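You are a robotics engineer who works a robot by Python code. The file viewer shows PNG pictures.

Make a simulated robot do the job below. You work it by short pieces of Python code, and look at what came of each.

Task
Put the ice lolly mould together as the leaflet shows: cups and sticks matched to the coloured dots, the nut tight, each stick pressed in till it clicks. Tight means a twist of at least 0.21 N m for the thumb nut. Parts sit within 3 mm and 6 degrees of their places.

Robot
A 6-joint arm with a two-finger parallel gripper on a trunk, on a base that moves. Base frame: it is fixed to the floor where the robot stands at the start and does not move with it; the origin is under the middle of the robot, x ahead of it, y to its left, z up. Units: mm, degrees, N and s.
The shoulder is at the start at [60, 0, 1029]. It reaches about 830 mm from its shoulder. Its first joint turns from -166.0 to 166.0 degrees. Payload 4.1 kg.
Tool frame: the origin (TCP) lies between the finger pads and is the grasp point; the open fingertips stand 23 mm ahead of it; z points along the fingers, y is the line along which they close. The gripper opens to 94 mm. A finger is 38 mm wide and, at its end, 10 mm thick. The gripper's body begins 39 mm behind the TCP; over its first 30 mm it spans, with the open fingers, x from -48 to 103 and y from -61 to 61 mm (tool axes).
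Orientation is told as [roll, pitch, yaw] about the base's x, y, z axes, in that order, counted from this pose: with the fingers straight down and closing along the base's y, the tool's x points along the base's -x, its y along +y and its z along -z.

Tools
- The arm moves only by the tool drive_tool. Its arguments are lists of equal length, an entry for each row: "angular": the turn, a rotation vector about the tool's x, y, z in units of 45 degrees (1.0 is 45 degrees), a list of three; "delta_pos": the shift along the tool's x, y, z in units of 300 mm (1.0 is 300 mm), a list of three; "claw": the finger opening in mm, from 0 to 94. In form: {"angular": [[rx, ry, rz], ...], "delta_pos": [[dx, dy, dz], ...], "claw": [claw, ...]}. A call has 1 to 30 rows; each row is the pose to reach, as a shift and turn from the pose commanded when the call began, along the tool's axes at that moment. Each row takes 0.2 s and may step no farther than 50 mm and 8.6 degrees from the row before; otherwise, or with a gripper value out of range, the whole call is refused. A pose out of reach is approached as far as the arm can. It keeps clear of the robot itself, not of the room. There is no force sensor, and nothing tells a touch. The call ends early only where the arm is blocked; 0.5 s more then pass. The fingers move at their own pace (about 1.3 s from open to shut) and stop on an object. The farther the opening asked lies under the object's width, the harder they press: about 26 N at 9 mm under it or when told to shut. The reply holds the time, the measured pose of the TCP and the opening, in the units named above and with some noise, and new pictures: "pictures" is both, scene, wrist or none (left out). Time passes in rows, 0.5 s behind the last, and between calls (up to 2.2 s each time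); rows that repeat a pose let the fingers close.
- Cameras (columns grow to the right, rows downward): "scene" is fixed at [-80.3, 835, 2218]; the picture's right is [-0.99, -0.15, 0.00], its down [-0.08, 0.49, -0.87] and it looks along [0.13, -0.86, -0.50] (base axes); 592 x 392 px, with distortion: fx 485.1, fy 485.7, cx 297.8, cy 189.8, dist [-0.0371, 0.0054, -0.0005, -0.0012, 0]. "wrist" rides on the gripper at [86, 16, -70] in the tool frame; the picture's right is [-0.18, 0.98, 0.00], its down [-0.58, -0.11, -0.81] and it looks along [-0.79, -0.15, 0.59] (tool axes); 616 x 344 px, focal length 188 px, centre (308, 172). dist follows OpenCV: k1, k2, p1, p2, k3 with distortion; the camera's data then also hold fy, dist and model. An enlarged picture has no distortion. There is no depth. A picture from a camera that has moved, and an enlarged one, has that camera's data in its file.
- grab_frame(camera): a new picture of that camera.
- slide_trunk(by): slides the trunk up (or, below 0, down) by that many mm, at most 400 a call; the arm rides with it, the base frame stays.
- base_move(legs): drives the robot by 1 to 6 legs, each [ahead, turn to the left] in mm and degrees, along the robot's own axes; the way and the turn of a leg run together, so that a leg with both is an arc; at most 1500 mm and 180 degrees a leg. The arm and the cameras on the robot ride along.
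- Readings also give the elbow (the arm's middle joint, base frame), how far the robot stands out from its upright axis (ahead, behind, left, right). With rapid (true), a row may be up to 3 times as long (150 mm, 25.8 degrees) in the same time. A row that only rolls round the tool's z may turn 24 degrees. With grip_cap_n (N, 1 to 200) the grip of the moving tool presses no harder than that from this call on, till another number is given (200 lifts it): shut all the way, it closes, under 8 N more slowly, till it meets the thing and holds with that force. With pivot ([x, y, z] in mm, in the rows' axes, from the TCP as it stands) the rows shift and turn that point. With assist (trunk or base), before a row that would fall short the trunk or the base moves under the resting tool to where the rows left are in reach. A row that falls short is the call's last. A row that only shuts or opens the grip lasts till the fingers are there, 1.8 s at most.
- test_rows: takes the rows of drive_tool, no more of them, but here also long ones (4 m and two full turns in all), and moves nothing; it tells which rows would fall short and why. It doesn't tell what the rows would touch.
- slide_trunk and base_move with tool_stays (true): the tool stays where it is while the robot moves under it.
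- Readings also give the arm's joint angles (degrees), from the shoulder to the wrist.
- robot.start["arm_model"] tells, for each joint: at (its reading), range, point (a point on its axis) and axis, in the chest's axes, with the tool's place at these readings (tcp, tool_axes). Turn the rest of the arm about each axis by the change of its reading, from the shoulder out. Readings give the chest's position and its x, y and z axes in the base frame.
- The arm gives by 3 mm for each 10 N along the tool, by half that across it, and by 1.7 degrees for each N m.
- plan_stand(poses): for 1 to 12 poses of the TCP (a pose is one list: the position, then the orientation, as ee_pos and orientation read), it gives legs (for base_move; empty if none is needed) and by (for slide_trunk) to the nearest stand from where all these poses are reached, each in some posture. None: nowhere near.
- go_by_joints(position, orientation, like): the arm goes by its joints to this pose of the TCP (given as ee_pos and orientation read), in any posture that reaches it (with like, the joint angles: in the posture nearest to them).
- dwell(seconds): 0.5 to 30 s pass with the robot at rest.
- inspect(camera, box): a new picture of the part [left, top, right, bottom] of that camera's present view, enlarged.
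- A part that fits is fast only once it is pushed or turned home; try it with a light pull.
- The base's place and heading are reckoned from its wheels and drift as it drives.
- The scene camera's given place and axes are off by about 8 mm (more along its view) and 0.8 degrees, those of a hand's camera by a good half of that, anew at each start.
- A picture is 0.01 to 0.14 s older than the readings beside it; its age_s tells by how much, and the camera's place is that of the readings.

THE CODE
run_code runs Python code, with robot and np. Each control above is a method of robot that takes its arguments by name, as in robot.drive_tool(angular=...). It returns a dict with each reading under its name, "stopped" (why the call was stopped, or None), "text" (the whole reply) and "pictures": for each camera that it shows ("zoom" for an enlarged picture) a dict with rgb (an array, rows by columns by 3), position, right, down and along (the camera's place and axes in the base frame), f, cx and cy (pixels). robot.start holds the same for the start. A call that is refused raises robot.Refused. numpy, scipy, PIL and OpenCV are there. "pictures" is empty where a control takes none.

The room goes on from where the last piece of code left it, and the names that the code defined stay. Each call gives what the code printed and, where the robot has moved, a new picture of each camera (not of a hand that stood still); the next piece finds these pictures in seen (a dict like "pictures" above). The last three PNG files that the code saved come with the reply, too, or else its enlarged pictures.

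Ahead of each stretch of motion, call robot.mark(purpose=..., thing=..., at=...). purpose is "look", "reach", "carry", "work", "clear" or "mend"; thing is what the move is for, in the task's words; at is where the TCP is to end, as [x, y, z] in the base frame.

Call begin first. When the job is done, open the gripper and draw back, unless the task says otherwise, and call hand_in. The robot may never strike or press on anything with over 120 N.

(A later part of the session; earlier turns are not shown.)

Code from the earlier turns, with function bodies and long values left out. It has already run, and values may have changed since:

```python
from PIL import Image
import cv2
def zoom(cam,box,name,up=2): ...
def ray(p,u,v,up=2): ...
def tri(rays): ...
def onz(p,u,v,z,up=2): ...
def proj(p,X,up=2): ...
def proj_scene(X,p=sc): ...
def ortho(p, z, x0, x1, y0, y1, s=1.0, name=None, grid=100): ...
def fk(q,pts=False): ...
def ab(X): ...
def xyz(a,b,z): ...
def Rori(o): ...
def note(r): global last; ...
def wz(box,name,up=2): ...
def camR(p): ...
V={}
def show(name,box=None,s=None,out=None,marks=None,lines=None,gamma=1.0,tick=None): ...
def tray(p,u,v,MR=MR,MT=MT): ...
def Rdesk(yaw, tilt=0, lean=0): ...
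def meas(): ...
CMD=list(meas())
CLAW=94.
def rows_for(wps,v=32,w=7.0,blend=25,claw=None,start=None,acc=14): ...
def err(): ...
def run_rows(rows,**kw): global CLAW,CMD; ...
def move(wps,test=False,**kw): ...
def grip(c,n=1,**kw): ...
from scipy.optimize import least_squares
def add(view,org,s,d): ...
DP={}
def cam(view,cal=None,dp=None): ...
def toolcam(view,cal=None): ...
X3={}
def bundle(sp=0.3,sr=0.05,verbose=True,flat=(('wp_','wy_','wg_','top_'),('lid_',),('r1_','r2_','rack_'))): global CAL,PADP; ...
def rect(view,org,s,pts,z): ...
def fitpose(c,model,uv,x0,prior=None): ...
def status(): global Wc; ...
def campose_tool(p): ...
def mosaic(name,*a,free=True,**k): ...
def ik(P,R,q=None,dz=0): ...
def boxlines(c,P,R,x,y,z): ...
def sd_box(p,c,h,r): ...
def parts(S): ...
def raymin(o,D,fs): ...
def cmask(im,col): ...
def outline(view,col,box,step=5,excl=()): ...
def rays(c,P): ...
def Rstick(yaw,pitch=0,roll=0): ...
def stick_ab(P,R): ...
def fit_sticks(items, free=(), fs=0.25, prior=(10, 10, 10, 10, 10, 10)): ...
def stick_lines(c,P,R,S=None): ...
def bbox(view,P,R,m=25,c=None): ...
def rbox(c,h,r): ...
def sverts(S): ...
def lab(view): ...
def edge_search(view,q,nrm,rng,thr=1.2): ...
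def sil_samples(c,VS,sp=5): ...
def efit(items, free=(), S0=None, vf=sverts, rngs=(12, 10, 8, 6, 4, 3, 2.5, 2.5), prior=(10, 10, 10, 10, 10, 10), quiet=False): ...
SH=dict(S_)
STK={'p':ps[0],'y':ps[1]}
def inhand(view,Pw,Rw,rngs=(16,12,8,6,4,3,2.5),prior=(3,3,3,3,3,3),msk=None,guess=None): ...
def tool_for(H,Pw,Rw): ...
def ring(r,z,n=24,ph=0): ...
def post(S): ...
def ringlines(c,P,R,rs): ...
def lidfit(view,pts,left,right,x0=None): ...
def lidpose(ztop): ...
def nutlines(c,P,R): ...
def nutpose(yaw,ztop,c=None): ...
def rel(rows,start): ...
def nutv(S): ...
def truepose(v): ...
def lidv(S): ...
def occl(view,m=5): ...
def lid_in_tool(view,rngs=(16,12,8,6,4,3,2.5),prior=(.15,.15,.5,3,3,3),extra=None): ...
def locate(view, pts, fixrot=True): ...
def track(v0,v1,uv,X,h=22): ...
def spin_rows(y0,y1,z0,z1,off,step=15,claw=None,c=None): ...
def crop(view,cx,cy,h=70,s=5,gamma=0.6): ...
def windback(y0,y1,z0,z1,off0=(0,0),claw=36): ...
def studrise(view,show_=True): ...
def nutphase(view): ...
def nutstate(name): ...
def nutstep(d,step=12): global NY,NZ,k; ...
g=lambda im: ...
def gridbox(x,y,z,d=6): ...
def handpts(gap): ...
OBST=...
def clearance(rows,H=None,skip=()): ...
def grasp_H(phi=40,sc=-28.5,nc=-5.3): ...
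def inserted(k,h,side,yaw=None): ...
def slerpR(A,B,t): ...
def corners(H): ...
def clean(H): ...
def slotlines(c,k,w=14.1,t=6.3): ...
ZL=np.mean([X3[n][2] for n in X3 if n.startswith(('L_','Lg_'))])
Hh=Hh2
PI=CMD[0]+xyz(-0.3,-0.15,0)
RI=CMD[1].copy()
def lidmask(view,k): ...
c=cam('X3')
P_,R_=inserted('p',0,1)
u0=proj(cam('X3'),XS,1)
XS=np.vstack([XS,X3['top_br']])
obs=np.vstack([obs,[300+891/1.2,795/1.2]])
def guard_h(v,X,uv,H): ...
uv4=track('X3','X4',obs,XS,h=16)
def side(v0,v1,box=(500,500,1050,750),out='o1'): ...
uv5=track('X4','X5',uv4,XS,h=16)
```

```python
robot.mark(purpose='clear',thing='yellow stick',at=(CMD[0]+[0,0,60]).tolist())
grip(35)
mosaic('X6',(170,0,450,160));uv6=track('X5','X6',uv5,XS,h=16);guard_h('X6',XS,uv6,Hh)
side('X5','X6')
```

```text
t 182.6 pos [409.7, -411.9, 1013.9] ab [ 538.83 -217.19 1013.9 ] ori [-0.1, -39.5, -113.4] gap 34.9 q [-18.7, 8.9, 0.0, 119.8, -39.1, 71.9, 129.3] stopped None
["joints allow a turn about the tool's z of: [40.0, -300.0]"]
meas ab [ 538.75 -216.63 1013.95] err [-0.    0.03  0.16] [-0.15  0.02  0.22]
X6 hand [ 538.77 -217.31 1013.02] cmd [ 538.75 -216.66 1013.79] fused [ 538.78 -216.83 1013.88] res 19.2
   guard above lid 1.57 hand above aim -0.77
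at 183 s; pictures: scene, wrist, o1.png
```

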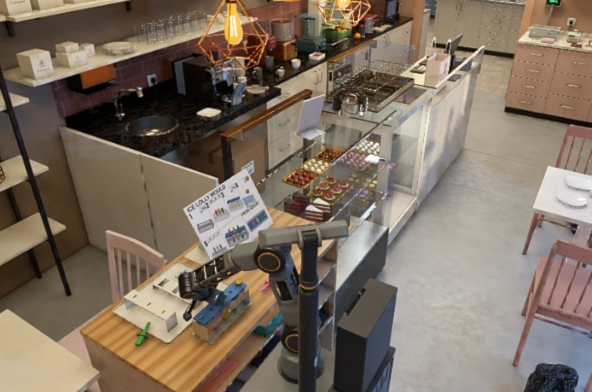

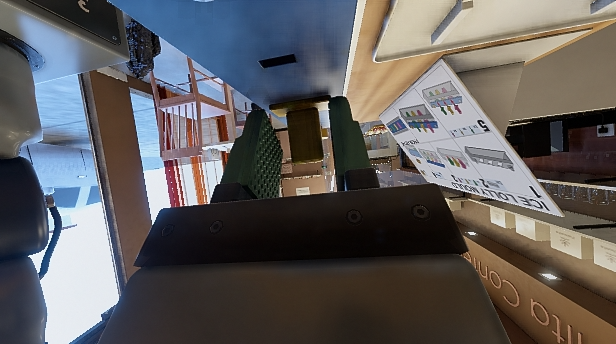

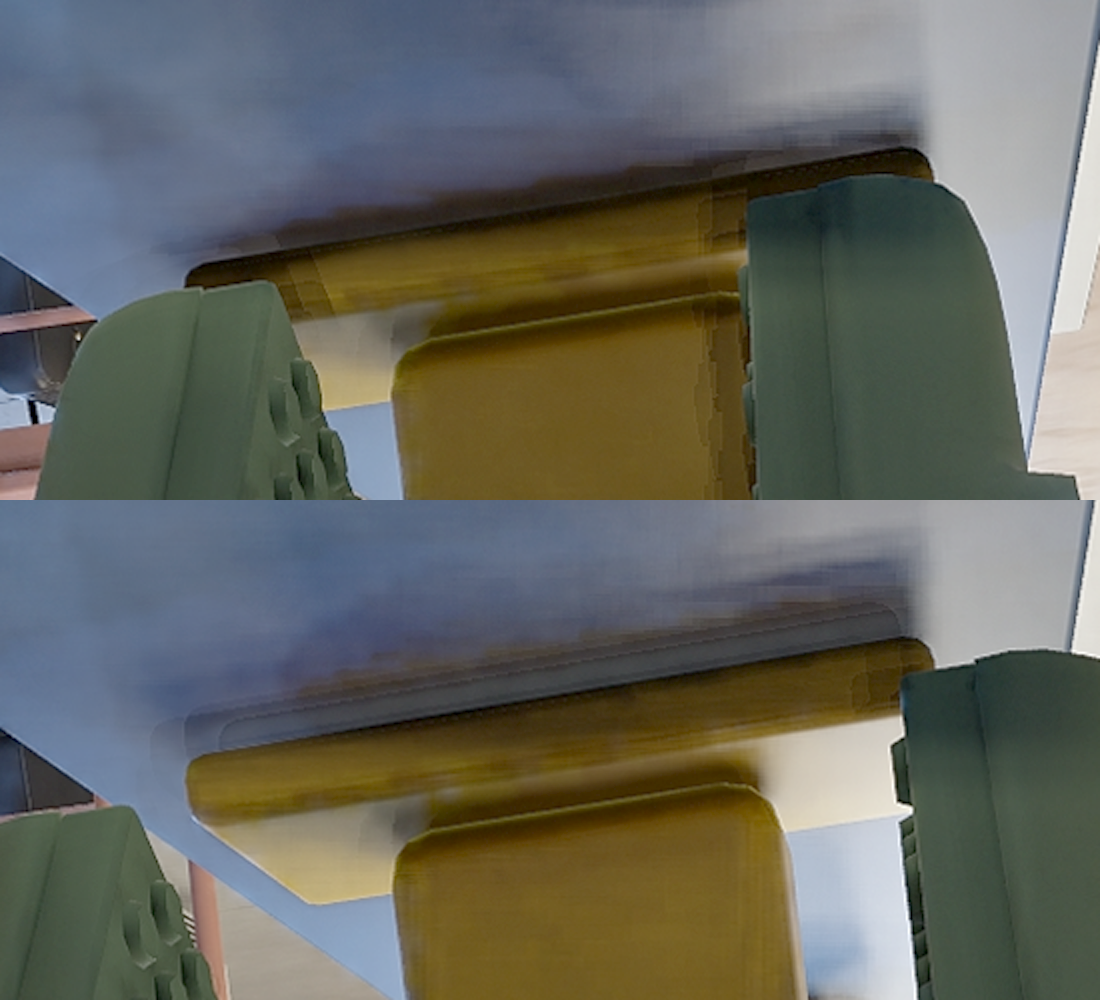

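```python
XS4=XS[:4]
def stick_shift(v0,v1):
    g=lambda v:cv2.cvtColor(V[v]['rgb'][590:700,715:860],cv2.COLOR_RGB2GRAY).astype(np.float32)
    A=np.abs(cv2.Sobel(cv2.GaussianBlur(np.log(g(v0)+8),(0,0),1),cv2.CV_32F,0,1));B=np.abs(cv2.Sobel(cv2.GaussianBlur(np.log(g(v1)+8),(0,0),1),cv2.CV_32F,0,1))
    m=cv2.matchTemplate(B[25:],A[45:-20],cv2.TM_CCOEFF_NORMED)[:,0];j=m.argmax();j=min(max(j,1),len(m)-2)
    return (j+0.5*(m[j-1]-m[j+1])/(m[j-1]-2*m[j]+m[j+1])-20)/10.3
def state(v,vprev,uvprev,ref='X4'):
    mosaic(v,(170,0,450,160));uv=track(vprev,v,uvprev[:4],XS4,h=16)
    Pw,Rw=campose_tool(V[v]);X=XS4
    f=lambda x:np.r_[(proj(cam(v,None,x),X,1)-uv).ravel(),x[:3]/0.02,ab(Pw+x[3:]-HREF)[1]/0.15]
    s=least_squares(f,np.zeros(6));DP[v]=s.x;Pw,Rw=truepose(v);sh=stick_shift(ref,v)
    gz=(Pw+Rw@Hh[0])[2]-ZL+sh
    print('>>',v,'hand z %.2f aim %.2f  above aim %.2f  stick shift %.2f guard %.2f'%(Pw[2],V[v]['cmd'][2],Pw[2]-V[v]['cmd'][2],sh,gz));return uv
HREF=xyz(538.55,-217.6,1011)
print(stick_shift('X4','X6'),stick_shift('X4','X5'),stick_shift('X4','X3'))
robot.mark(purpose='mend',thing='yellow stick',at=(PI+[0,0,-64]).tolist())
grip(0)
uv=state('X7','X6',uv6)
move([(PI+[0,0,-61.0],RI,dict(v=2))])
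uv=state('X8','X7',uv)
side('X7','X8')
```

```text
-0.41377566971825164 0.0014102611763095391 0.0015074127688280586
t 183.6 pos [409.7, -411.8, 1013.8] ab [ 538.8 -217.1 1013.8] ori [-0.1, -39.5, -113.4] gap 20.8 q [-18.7, 8.9, 0.0, 119.8, -39.1, 71.9, 129.4] stopped None
["joints allow a turn about the tool's z of: [40.0, -300.0]"]
meas ab [ 538.7  -216.53 1013.86] err [-0.05  0.13  0.07] [-0.15  0.03  0.22]
>> X7 hand z 1012.80 aim 1013.79  above aim -0.99  stick shift -0.35 guard 1.01
t 184.4 pos [409.1, -410.8, 1015.9] ab [ 537.85 -216.42 1015.9 ] ori [-0.1, -39.5, -113.4] gap 20.8 q [-18.7, 8.7, 0.0, 119.7, -39.0, 72.1, 129.2] stopped None
["joints allow a turn about the tool's z of: [40.0, -300.0]"]
meas ab [ 538.52 -216.13 1014.95] err [-0.23  0.53 -0.24] [-0.04  0.04  0.27]
>> X8 hand z 1014.08 aim 1015.19  above aim -1.11  stick shift -0.35 guard 2.24
at 184 s; pictures: scene, wrist, o1.png
```

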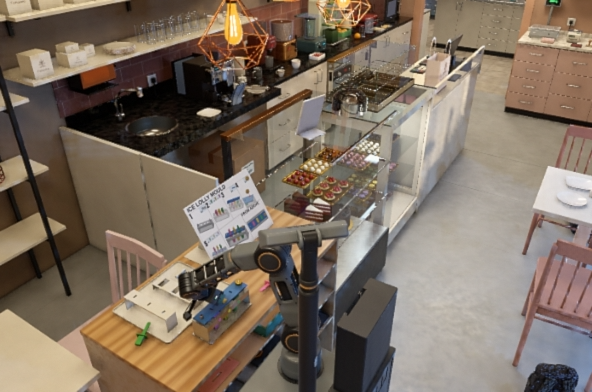

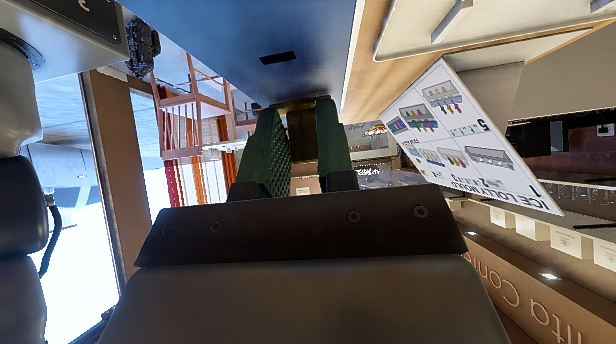

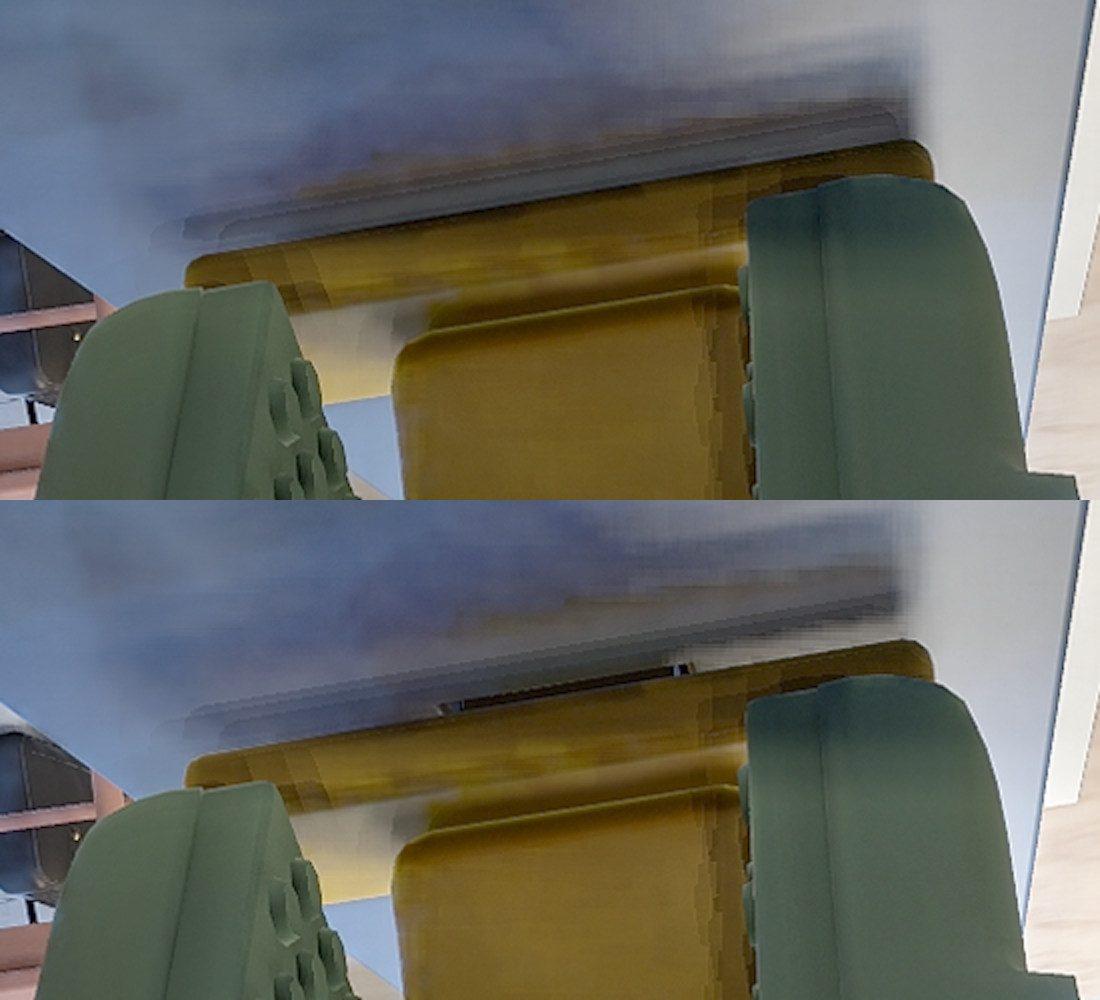

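```python
move([(PI+[0,0,-51],RI,dict(v=8))])
move([(PI+[0,0,-61],RI,dict(v=8)),(PI+[0,0,-67.7],RI,dict(v=2.2))])
uv=state('X9','X8',uv)
move([(PI+[0,0,-62.8],RI,dict(v=2.5))])
uv=state('X10','X9',uv)
side('X9','X10')
```

```text
t 185.1 pos [410.0, -411.2, 1024.4] ab [ 538.83 -216.43 1024.4 ] ori [0.0, -39.5, -113.5] gap 20.8 q [-18.8, 7.8, 0.0, 119.0, -38.6, 73.3, 128.2] stopped None
["joints allow a turn about the tool's z of: [40.0, -300.0]"]
meas ab [ 538.9  -216.43 1024.89] err [ 0.15  0.23 -0.29] [-0.03 -0.03  0.3 ]
t 186.4 pos [408.7, -411.5, 1012.0] ab [ 537.76 -217.22 1012.  ] ori [-0.2, -39.8, -113.4] gap 20.8 q [-18.8, 9.2, 0.0, 119.8, -39.1, 71.8, 129.5] stopped None
["joints allow a turn about the tool's z of: [40.0, -300.0]"]
meas ab [ 538.62 -216.99 1011.28] err [-0.13 -0.33  2.79] [-0.11  0.06  0.3 ]
>> X9 hand z 1011.51 aim 1008.49  above aim 3.02  stick shift -0.35 guard -0.30
t 187.4 pos [408.7, -411.5, 1012.1] ab [ 537.76 -217.22 1012.1 ] ori [-0.2, -39.6, -113.4] gap 20.8 q [-18.7, 9.0, 0.0, 119.9, -39.1, 71.8, 129.4] stopped None
["joints allow a turn about the tool's z of: [40.0, -300.0]"]
meas ab [ 538.71 -217.77 1012.57] err [-0.04 -1.11 -0.82] [0.01 0.13 0.35]
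>> X10 hand z 1011.54 aim 1013.39  above aim -1.84  stick shift -0.35 guard -0.32
at 187 s; pictures: scene, wrist, o1.png
```

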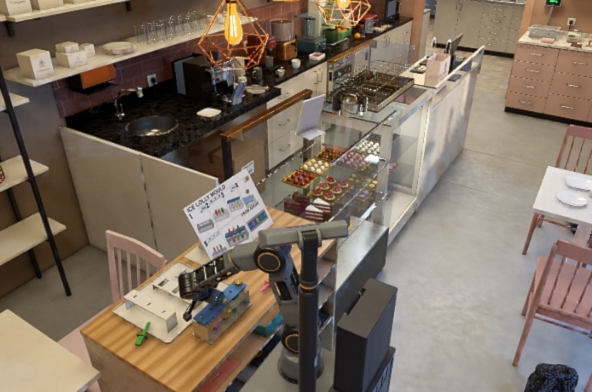

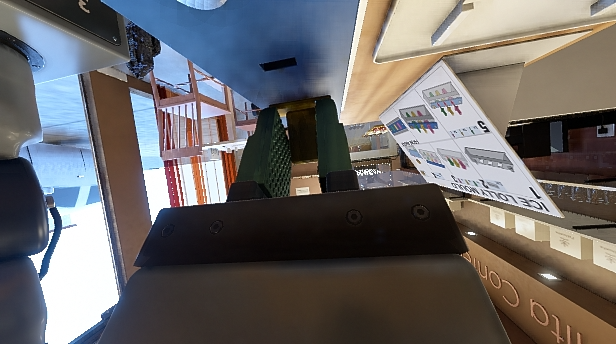

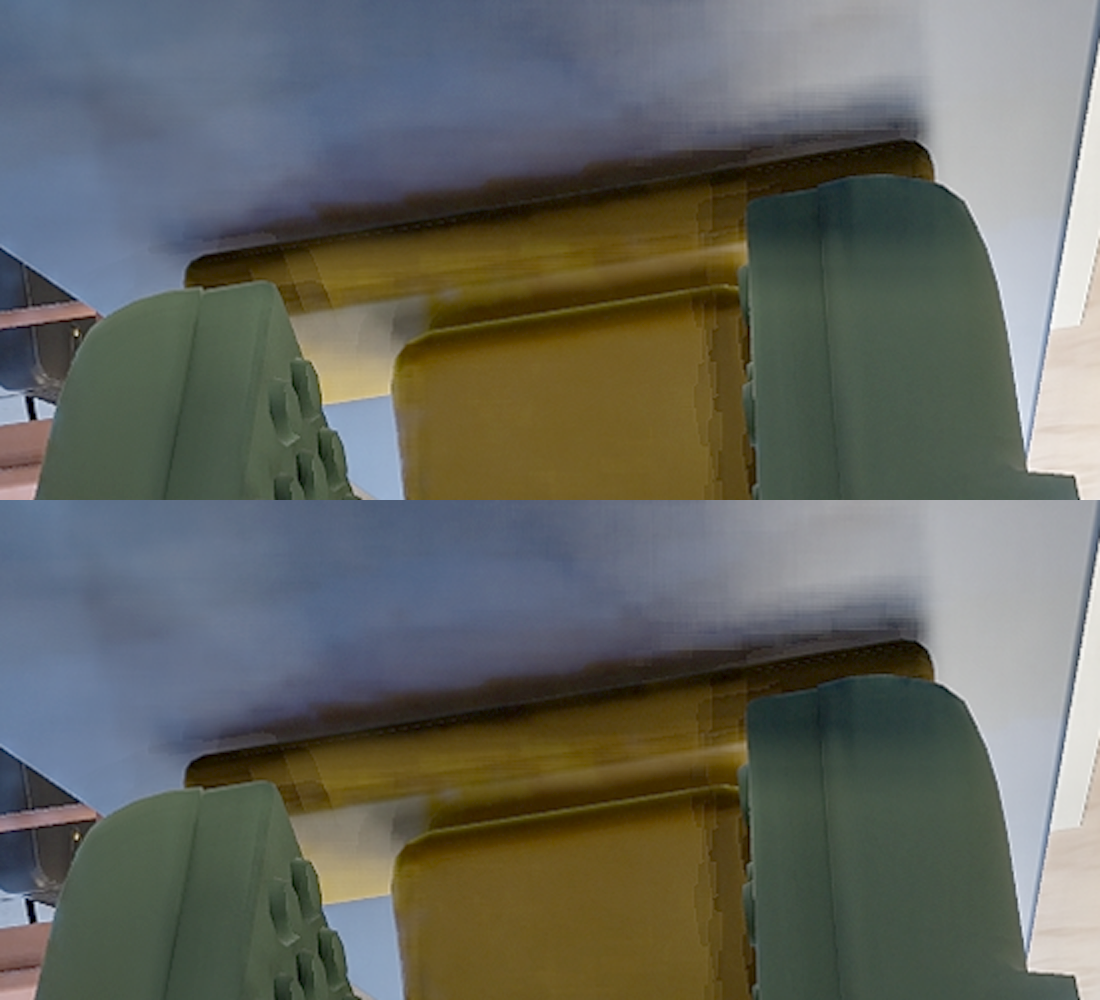

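```python
robot.mark(purpose='clear',thing='yellow stick',at=(CMD[0]+[0,0,60]).tolist())
Pn=PI+[0,0,-64.3]
run_rows([(Pn,RI,0),(Pn,RI,0),(Pn,RI,35)])
uv=state('X11','X10',uv)
side('X10','X11')
```

```text
t 188.5 pos [410.1, -410.2, 1012.0] ab [ 538.53 -215.47 1012.  ] ori [-0.2, -39.6, -113.4] gap 35.0 q [-18.7, 9.1, 0.0, 119.9, -39.1, 71.7, 129.5] stopped None
["joints allow a turn about the tool's z of: [40.0, -300.0]"]
meas ab [ 538.53 -217.24 1011.22] err [-0.21 -0.58 -0.67] [-0.01  0.19  0.2 ]
>> X11 hand z 1010.85 aim 1011.89  above aim -1.04  stick shift 0.28 guard -0.36
at 189 s; pictures: scene, wrist, o1.png
```

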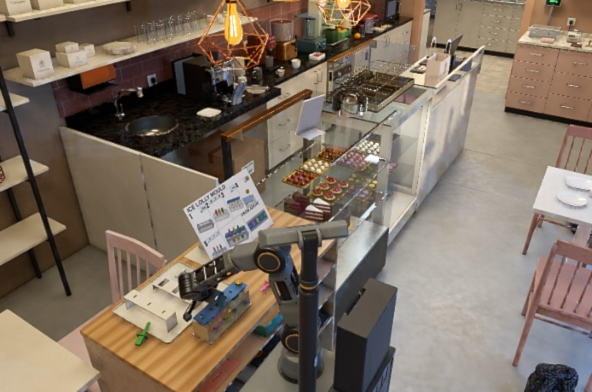

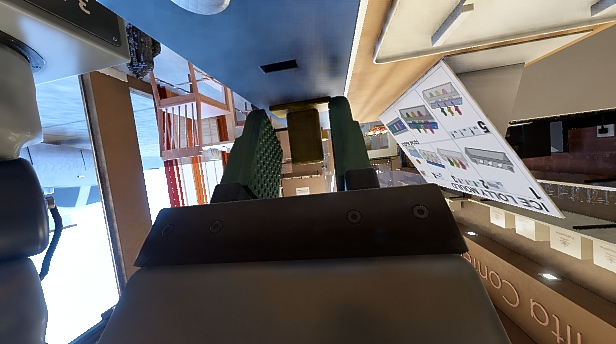

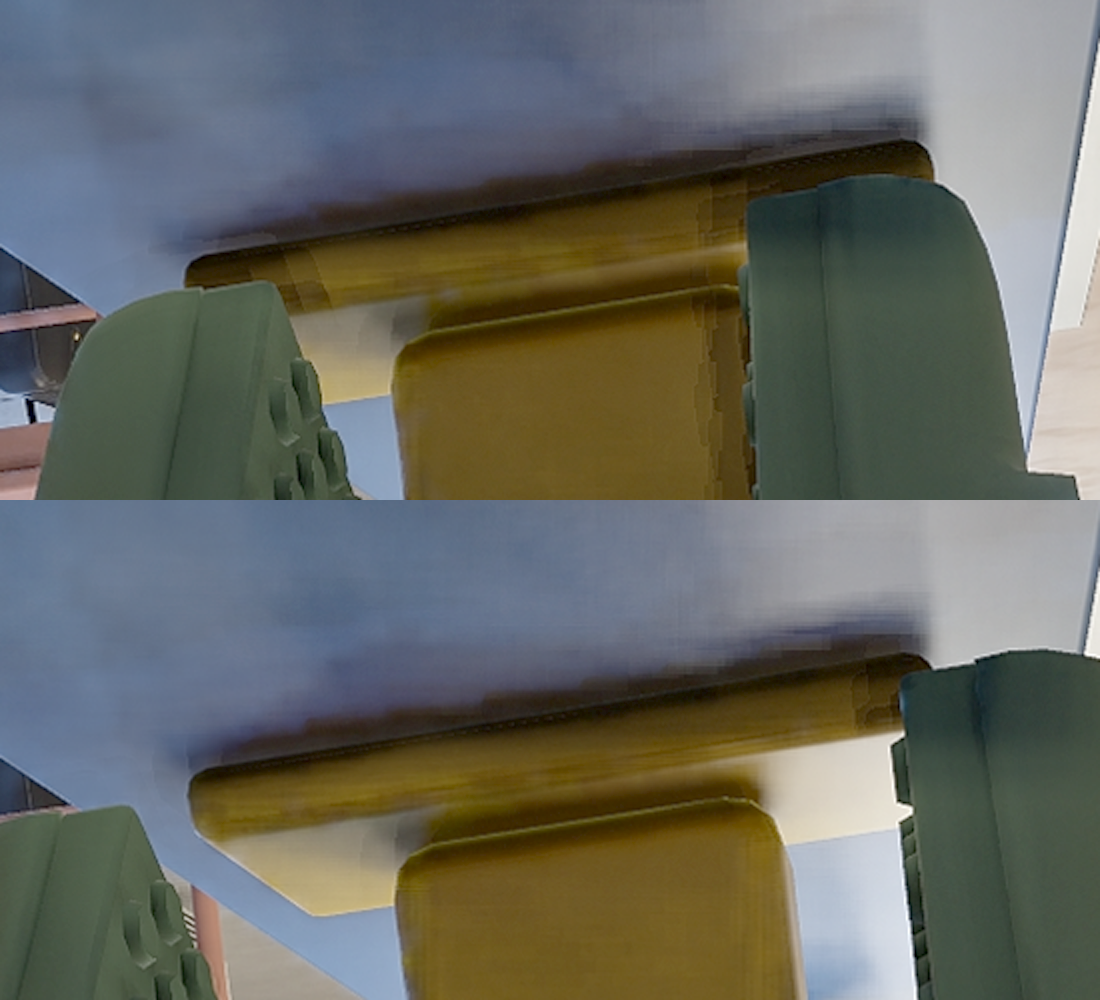

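```python
import inspect as _i
print(CMD[0], ab(CMD[0]))
print(OBST)
print(STK)
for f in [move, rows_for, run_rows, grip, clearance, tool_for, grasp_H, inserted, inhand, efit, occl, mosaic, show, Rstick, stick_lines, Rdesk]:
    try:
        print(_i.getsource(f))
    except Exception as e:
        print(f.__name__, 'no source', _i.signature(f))
```

```text
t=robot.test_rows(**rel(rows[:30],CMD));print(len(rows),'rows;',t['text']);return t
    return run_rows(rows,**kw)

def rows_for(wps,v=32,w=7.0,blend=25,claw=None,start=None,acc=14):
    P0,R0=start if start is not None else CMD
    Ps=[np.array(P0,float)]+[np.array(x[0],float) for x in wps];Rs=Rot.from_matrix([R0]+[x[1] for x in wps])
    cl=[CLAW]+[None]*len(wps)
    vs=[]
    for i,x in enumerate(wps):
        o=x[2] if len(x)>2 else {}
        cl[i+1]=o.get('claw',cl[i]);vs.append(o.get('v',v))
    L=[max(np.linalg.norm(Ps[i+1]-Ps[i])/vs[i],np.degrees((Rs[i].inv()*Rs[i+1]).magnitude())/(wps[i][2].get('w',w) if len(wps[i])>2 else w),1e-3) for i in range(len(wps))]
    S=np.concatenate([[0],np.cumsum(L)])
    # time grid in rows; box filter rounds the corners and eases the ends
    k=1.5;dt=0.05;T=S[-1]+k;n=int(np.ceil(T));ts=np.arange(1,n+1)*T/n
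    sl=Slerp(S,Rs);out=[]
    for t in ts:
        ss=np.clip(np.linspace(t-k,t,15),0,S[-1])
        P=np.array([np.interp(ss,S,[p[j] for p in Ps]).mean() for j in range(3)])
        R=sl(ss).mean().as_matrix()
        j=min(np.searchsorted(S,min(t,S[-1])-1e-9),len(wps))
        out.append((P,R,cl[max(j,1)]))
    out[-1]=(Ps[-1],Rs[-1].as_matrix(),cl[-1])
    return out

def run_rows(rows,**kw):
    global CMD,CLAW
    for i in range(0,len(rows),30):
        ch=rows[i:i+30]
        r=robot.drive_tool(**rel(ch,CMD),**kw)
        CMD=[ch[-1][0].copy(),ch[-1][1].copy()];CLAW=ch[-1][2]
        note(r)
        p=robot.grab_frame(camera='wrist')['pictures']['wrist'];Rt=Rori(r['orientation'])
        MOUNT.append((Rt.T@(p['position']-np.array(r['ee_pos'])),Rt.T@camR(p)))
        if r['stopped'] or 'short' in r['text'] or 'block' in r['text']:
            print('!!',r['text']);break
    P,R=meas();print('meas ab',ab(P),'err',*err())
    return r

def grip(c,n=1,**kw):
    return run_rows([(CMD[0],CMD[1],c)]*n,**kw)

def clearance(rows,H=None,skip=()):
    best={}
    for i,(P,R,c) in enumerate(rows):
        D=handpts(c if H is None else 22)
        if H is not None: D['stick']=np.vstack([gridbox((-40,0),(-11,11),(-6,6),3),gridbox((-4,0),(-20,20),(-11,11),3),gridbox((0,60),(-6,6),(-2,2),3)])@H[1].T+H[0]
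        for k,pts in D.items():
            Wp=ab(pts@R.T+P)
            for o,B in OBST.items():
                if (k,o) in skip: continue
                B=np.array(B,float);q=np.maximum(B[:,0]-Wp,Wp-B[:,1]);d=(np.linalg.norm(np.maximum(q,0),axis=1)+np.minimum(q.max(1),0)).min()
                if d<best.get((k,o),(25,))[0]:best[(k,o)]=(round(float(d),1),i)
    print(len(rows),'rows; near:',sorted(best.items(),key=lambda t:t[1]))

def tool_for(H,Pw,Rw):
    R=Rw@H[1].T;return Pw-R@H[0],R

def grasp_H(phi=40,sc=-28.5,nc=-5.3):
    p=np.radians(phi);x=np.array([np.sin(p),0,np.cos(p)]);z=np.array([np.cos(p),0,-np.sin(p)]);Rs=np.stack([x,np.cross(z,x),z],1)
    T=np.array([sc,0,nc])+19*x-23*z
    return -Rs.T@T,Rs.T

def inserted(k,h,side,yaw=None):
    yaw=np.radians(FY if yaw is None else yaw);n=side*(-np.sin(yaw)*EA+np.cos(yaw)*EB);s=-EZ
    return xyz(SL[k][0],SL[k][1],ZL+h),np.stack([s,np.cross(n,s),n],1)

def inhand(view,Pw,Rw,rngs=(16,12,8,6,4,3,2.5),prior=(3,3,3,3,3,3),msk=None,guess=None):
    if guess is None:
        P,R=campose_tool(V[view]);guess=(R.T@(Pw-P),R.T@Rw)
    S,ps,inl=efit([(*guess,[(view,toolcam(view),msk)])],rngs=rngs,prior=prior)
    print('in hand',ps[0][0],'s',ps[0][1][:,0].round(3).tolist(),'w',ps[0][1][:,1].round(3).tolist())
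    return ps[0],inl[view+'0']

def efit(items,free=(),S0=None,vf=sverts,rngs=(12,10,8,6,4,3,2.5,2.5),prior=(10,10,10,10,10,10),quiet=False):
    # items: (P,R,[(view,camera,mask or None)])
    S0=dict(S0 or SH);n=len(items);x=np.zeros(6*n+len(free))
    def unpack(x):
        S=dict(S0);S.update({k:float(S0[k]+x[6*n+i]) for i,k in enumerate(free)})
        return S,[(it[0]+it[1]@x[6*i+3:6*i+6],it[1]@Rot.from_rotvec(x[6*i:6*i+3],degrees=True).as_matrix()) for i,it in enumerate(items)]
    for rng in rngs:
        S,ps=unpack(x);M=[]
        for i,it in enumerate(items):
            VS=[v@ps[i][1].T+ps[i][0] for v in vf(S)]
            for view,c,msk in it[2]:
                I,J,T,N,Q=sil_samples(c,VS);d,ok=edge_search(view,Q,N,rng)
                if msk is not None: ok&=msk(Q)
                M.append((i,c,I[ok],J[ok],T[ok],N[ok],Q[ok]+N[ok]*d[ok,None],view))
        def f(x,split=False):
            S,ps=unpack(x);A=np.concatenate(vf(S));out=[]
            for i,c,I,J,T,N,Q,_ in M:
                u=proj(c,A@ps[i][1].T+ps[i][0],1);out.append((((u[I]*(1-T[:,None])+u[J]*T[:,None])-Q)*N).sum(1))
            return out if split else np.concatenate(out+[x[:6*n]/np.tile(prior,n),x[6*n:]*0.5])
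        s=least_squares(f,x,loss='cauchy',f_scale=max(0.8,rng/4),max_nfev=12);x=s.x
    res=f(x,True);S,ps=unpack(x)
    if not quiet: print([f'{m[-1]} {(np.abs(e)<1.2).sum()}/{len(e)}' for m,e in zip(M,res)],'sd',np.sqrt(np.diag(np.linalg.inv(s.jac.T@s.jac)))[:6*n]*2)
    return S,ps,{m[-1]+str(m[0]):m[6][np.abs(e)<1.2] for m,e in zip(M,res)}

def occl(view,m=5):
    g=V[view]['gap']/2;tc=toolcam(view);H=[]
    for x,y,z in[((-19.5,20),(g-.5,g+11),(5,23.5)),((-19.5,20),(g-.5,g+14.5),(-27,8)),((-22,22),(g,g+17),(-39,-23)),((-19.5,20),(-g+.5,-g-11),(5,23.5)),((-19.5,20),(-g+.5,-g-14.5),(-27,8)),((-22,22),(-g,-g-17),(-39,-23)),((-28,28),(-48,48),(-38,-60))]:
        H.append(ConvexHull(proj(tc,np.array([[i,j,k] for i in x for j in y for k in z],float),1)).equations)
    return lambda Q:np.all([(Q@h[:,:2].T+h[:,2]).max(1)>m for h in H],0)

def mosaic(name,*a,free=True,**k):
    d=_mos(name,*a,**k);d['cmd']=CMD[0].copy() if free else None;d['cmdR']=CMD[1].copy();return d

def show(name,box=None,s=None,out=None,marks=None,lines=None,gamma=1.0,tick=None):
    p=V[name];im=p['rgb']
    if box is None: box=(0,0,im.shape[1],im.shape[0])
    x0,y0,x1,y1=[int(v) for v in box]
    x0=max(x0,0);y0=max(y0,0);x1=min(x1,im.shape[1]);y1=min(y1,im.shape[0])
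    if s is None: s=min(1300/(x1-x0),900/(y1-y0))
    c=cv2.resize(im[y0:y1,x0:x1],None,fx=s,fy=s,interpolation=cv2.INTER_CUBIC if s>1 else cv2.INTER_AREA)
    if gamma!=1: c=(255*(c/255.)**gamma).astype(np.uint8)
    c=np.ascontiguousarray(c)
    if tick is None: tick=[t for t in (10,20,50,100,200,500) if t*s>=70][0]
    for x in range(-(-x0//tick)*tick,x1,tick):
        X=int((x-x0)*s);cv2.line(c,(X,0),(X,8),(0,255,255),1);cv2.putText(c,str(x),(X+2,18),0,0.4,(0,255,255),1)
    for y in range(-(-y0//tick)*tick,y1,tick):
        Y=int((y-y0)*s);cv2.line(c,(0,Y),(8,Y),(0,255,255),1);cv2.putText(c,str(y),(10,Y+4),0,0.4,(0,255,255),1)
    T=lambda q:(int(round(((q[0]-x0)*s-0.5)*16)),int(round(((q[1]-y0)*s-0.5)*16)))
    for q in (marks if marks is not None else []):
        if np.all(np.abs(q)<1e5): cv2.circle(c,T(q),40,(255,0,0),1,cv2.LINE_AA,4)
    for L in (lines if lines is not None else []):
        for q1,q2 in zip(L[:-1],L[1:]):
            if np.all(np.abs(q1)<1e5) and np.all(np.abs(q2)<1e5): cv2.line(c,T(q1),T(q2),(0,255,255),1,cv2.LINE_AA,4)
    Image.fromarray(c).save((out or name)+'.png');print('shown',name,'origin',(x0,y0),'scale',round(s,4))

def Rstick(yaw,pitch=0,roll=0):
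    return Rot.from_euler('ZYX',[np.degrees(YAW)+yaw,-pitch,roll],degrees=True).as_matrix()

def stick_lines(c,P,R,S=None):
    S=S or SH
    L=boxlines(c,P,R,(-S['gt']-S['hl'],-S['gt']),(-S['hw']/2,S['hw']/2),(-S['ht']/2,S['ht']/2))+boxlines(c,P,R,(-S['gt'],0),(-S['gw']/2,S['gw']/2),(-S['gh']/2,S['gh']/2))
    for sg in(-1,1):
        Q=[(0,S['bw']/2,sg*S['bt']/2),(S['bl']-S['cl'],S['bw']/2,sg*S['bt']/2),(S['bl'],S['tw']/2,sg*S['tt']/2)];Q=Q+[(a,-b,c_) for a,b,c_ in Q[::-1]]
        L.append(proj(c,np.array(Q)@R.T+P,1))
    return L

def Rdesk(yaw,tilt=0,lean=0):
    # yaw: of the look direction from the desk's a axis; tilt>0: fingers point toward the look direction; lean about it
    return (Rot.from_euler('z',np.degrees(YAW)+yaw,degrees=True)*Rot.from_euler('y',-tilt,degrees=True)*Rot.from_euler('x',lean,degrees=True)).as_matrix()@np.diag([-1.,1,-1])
at 189 s; pictures: none, as the robot has not moved
```

```python
print(ab(CMD[0]),CLAW)
for k,v_ in OBST.items(): print(k,v_)
print({k:(ab(v_[0]) if not isinstance(v_,dict) else v_) for k,v_ in STK.items()})
print(STK['p'])
print(SH)
print(list(V.keys()))
```

```text
[ 538.75 -216.66 1011.89] 35
table ((412, 930), (-1100, 60), (700, 881))
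frame ((501, 577), (-359, -122), (881, 957.5))
lid ((509, 568), (-360, -119), (957, 976.5))
nut ((523.5, 552), (-357, -329), (976, 991.5))
stud ((533, 542), (-347, -339), (976, 994.5))
peg ((533, 547), (-144.5, -130), (976, 988))
holder ((661, 883), (-131, -80), (881, 949.3))
rack ((661, 881), (-276, -215), (881, 913.3))
rimL ((620, 925), (-12, -6), (881, 890))
rimF ((620, 624), (-402, -6), (881, 890))
leaflet ((735, 930), (-900, -438), (881, 1150))
{'p': array([ 499.89, -481.96,  890.67]), 'y': array([ 582.75, -482.6 ,  891.1 ])}
(array([ 269.6 , -639.91,  890.67]), array([[ 0.38, -0.92, -0.02],
       [ 0.91,  0.38, -0.15],
       [ 0.15,  0.04,  0.99]]))
{'hl': 35.84259961781298, 'hw': 21.881117562270965, 'ht': 11.90024705686842, 'hr': 2.9610579043544143, 'gt': 3.8290187061881658, 'gw': 39.62721890196535, 'gh': 21.699711327156884, 'gr': 1.0668384253405345, 'bl': 59.72738000954571, 'bw': 11.862158100807106, 'bt': 3.4608356639006477, 'cl': 4.741147478207885, 'tw': 6.658979307486718, 'tt': 2.0126048619241965}
['A', 'S', 'B', 'C', 'Cg', 'D', 'D2', 'E', 'S2', 'Eg', 'F', 'Eg2', 'G', 'H', 'Hg', 'I', 'J', 'S3', 'Jg', 'K', 'K2', 'L', 'Lg', 'M', 'M2', 'N', 'Ng', 'O', 'S4', 'O2', 'O3', 'P', 'Pg', 'Q', 'Q2', 'Q3', 'Q4', 'R1', 'R2', 'R2g', 'R3', 'R4g', 'R5', 'T0', 'T1', 'T2', 'T3', 'T4', 'T5', 'T10', 'T11', 'T12', 'T13', 'U0', 'T20', 'T21', 'U1', 'T22', 'U2', 'W1', 'W2', 'W3', 'X1', 'S5', 'X2', 'X3', 'X4', 'X5', 'X6', 'X7', 'X8', 'X9', 'X10', 'X11']
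at 189 s; pictures: none, as the robot has not moved
```

```python
mosaic('S6',(130,230,330,370),cam='scene');DP['S6']=DP['S']
c=cam('S6')
show('S6',lines=stick_lines(c,*STK['p']))
show('A',(1540,400,2000,760),out='Agreen')
show('D',(2600,750,3100,1080),out='Dgreen')
```

```text
shown S6 origin (0, 0) scale 1.0714
shown A origin (1540, 400) scale 2.5
shown D origin (2600, 750) scale 2.7273
at 189 s; pictures: S6.png, Agreen.png, Dgreen.png
```

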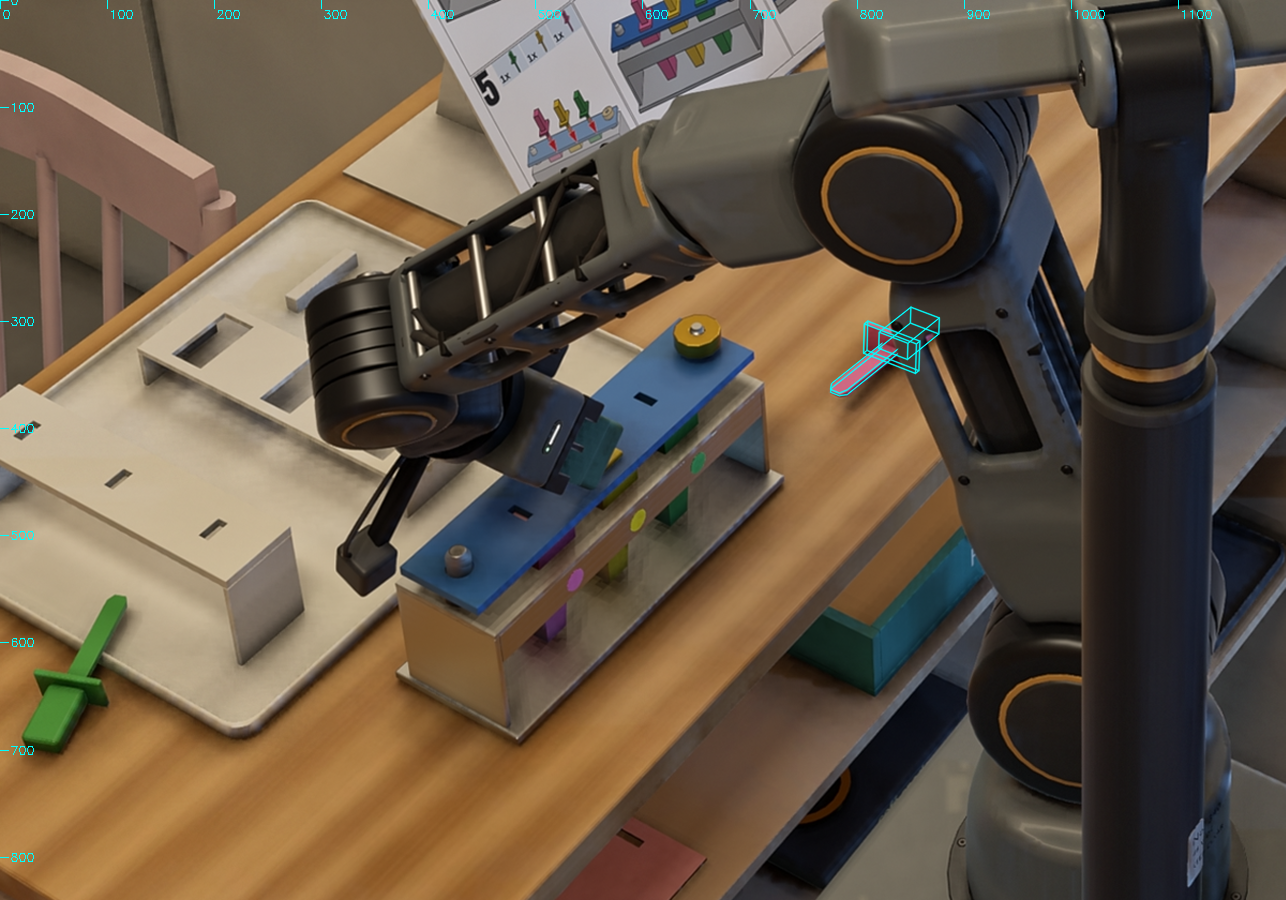

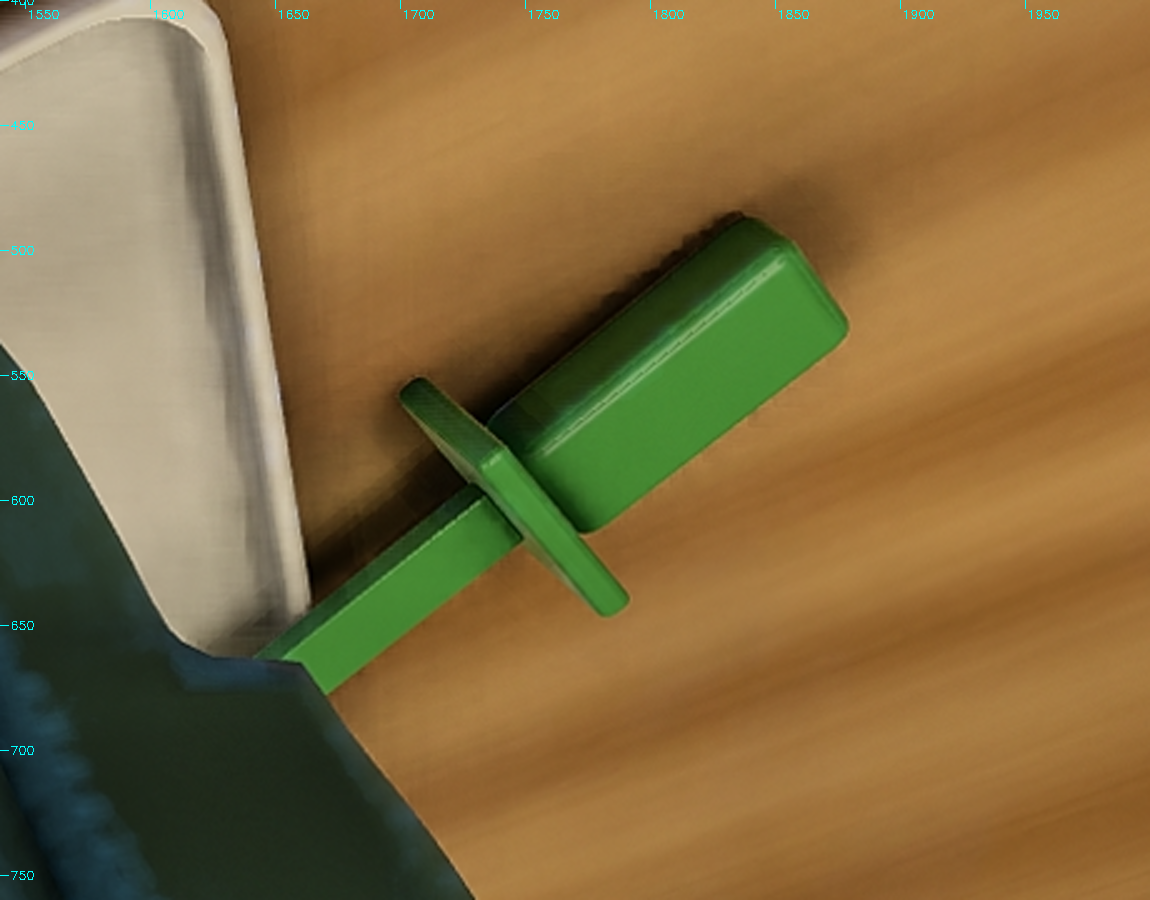

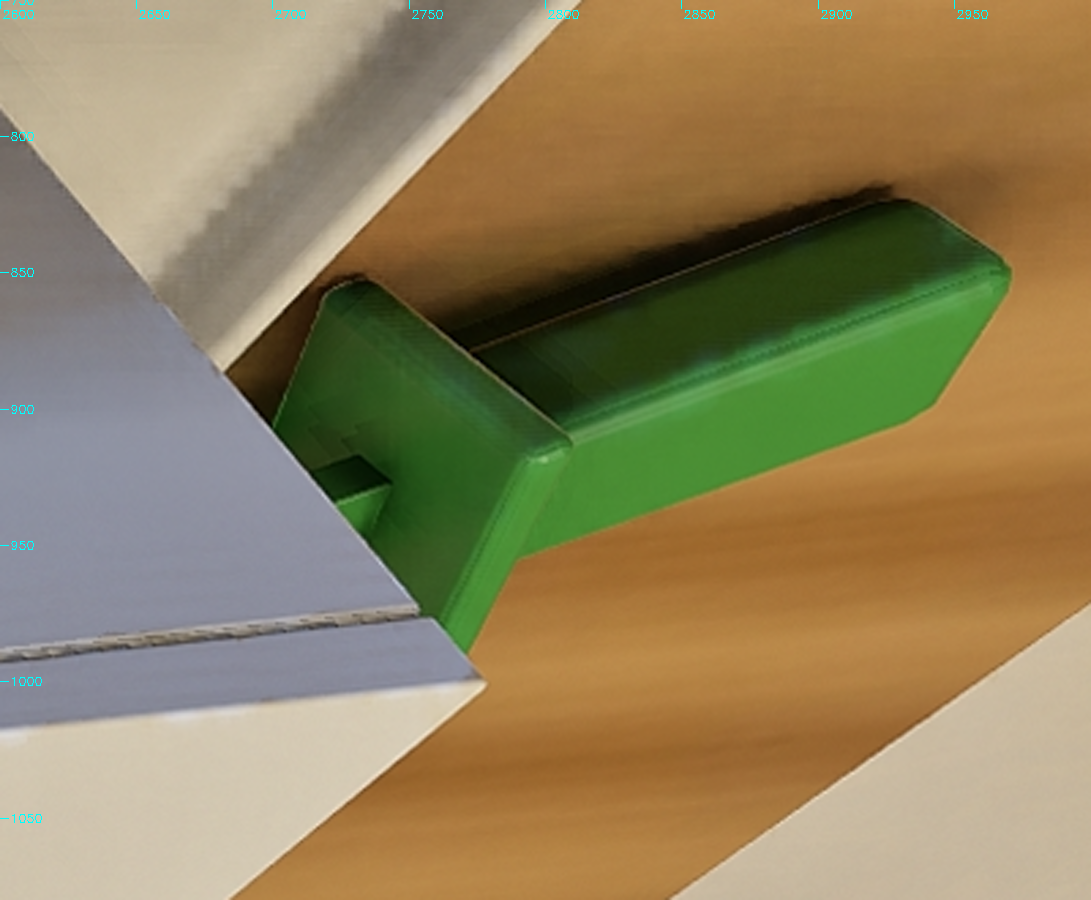

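```python
OBST['yh']=((527,550),(-246,-233.5),(976,1016.5));OBST['yg']=((518,559),(-251,-228.5),(976,980.5))
# green stick first guess from A
cA=cam('A')
gq=onz(cA,1738,600,891,1);hq=onz(cA,1855,520,886,1)
print(ab(gq),ab(hq))
d_=ab(gq)-ab(hq);yg=np.degrees(np.arctan2(d_[1],d_[0]));print(yg)
P0=gq.copy();R0=Rstick(yg,8.1,0)
mA=lambda Q:(Q[:,0]>1680)
mD=lambda Q:(Q[:,0]>2700)&((Q[:,1]-890)<(Q[:,0]-2690)*1.15-8)&(Q[:,1]<965)
S_,ps,inl=efit([(P0,R0,[('A',cA,mA)])],rngs=(24,16,10,6,4,3,2.5),prior=(2,2,8,8,8,1))
print(stick_ab(*ps[0]))
show('A',(1540,400,2000,760),out='Agreen',lines=stick_lines(cA,*ps[0]))
show('D',(2600,750,3100,1080),out='Dgreen',lines=stick_lines(cam('D'),*ps[0]))
show('S6',(0,480,300,760),lines=stick_lines(cam('S6'),*ps[0]))
```

```text
[724.53 -17.57 891.  ] [716.76  18.06 886.  ]
-77.70937274548974
['A 97/97'] sd [1.52 0.7  0.69 0.55 2.09 1.99]
(array([724.92, -17.56, 892.7 ]), array([-70.22,   7.94,  -0.91]))
shown A origin (1540, 400) scale 2.5
shown D origin (2600, 750) scale 2.7273
shown S6 origin (0, 480) scale 3.2143
at 189 s; pictures: Agreen.png, Dgreen.png, S6.png
```

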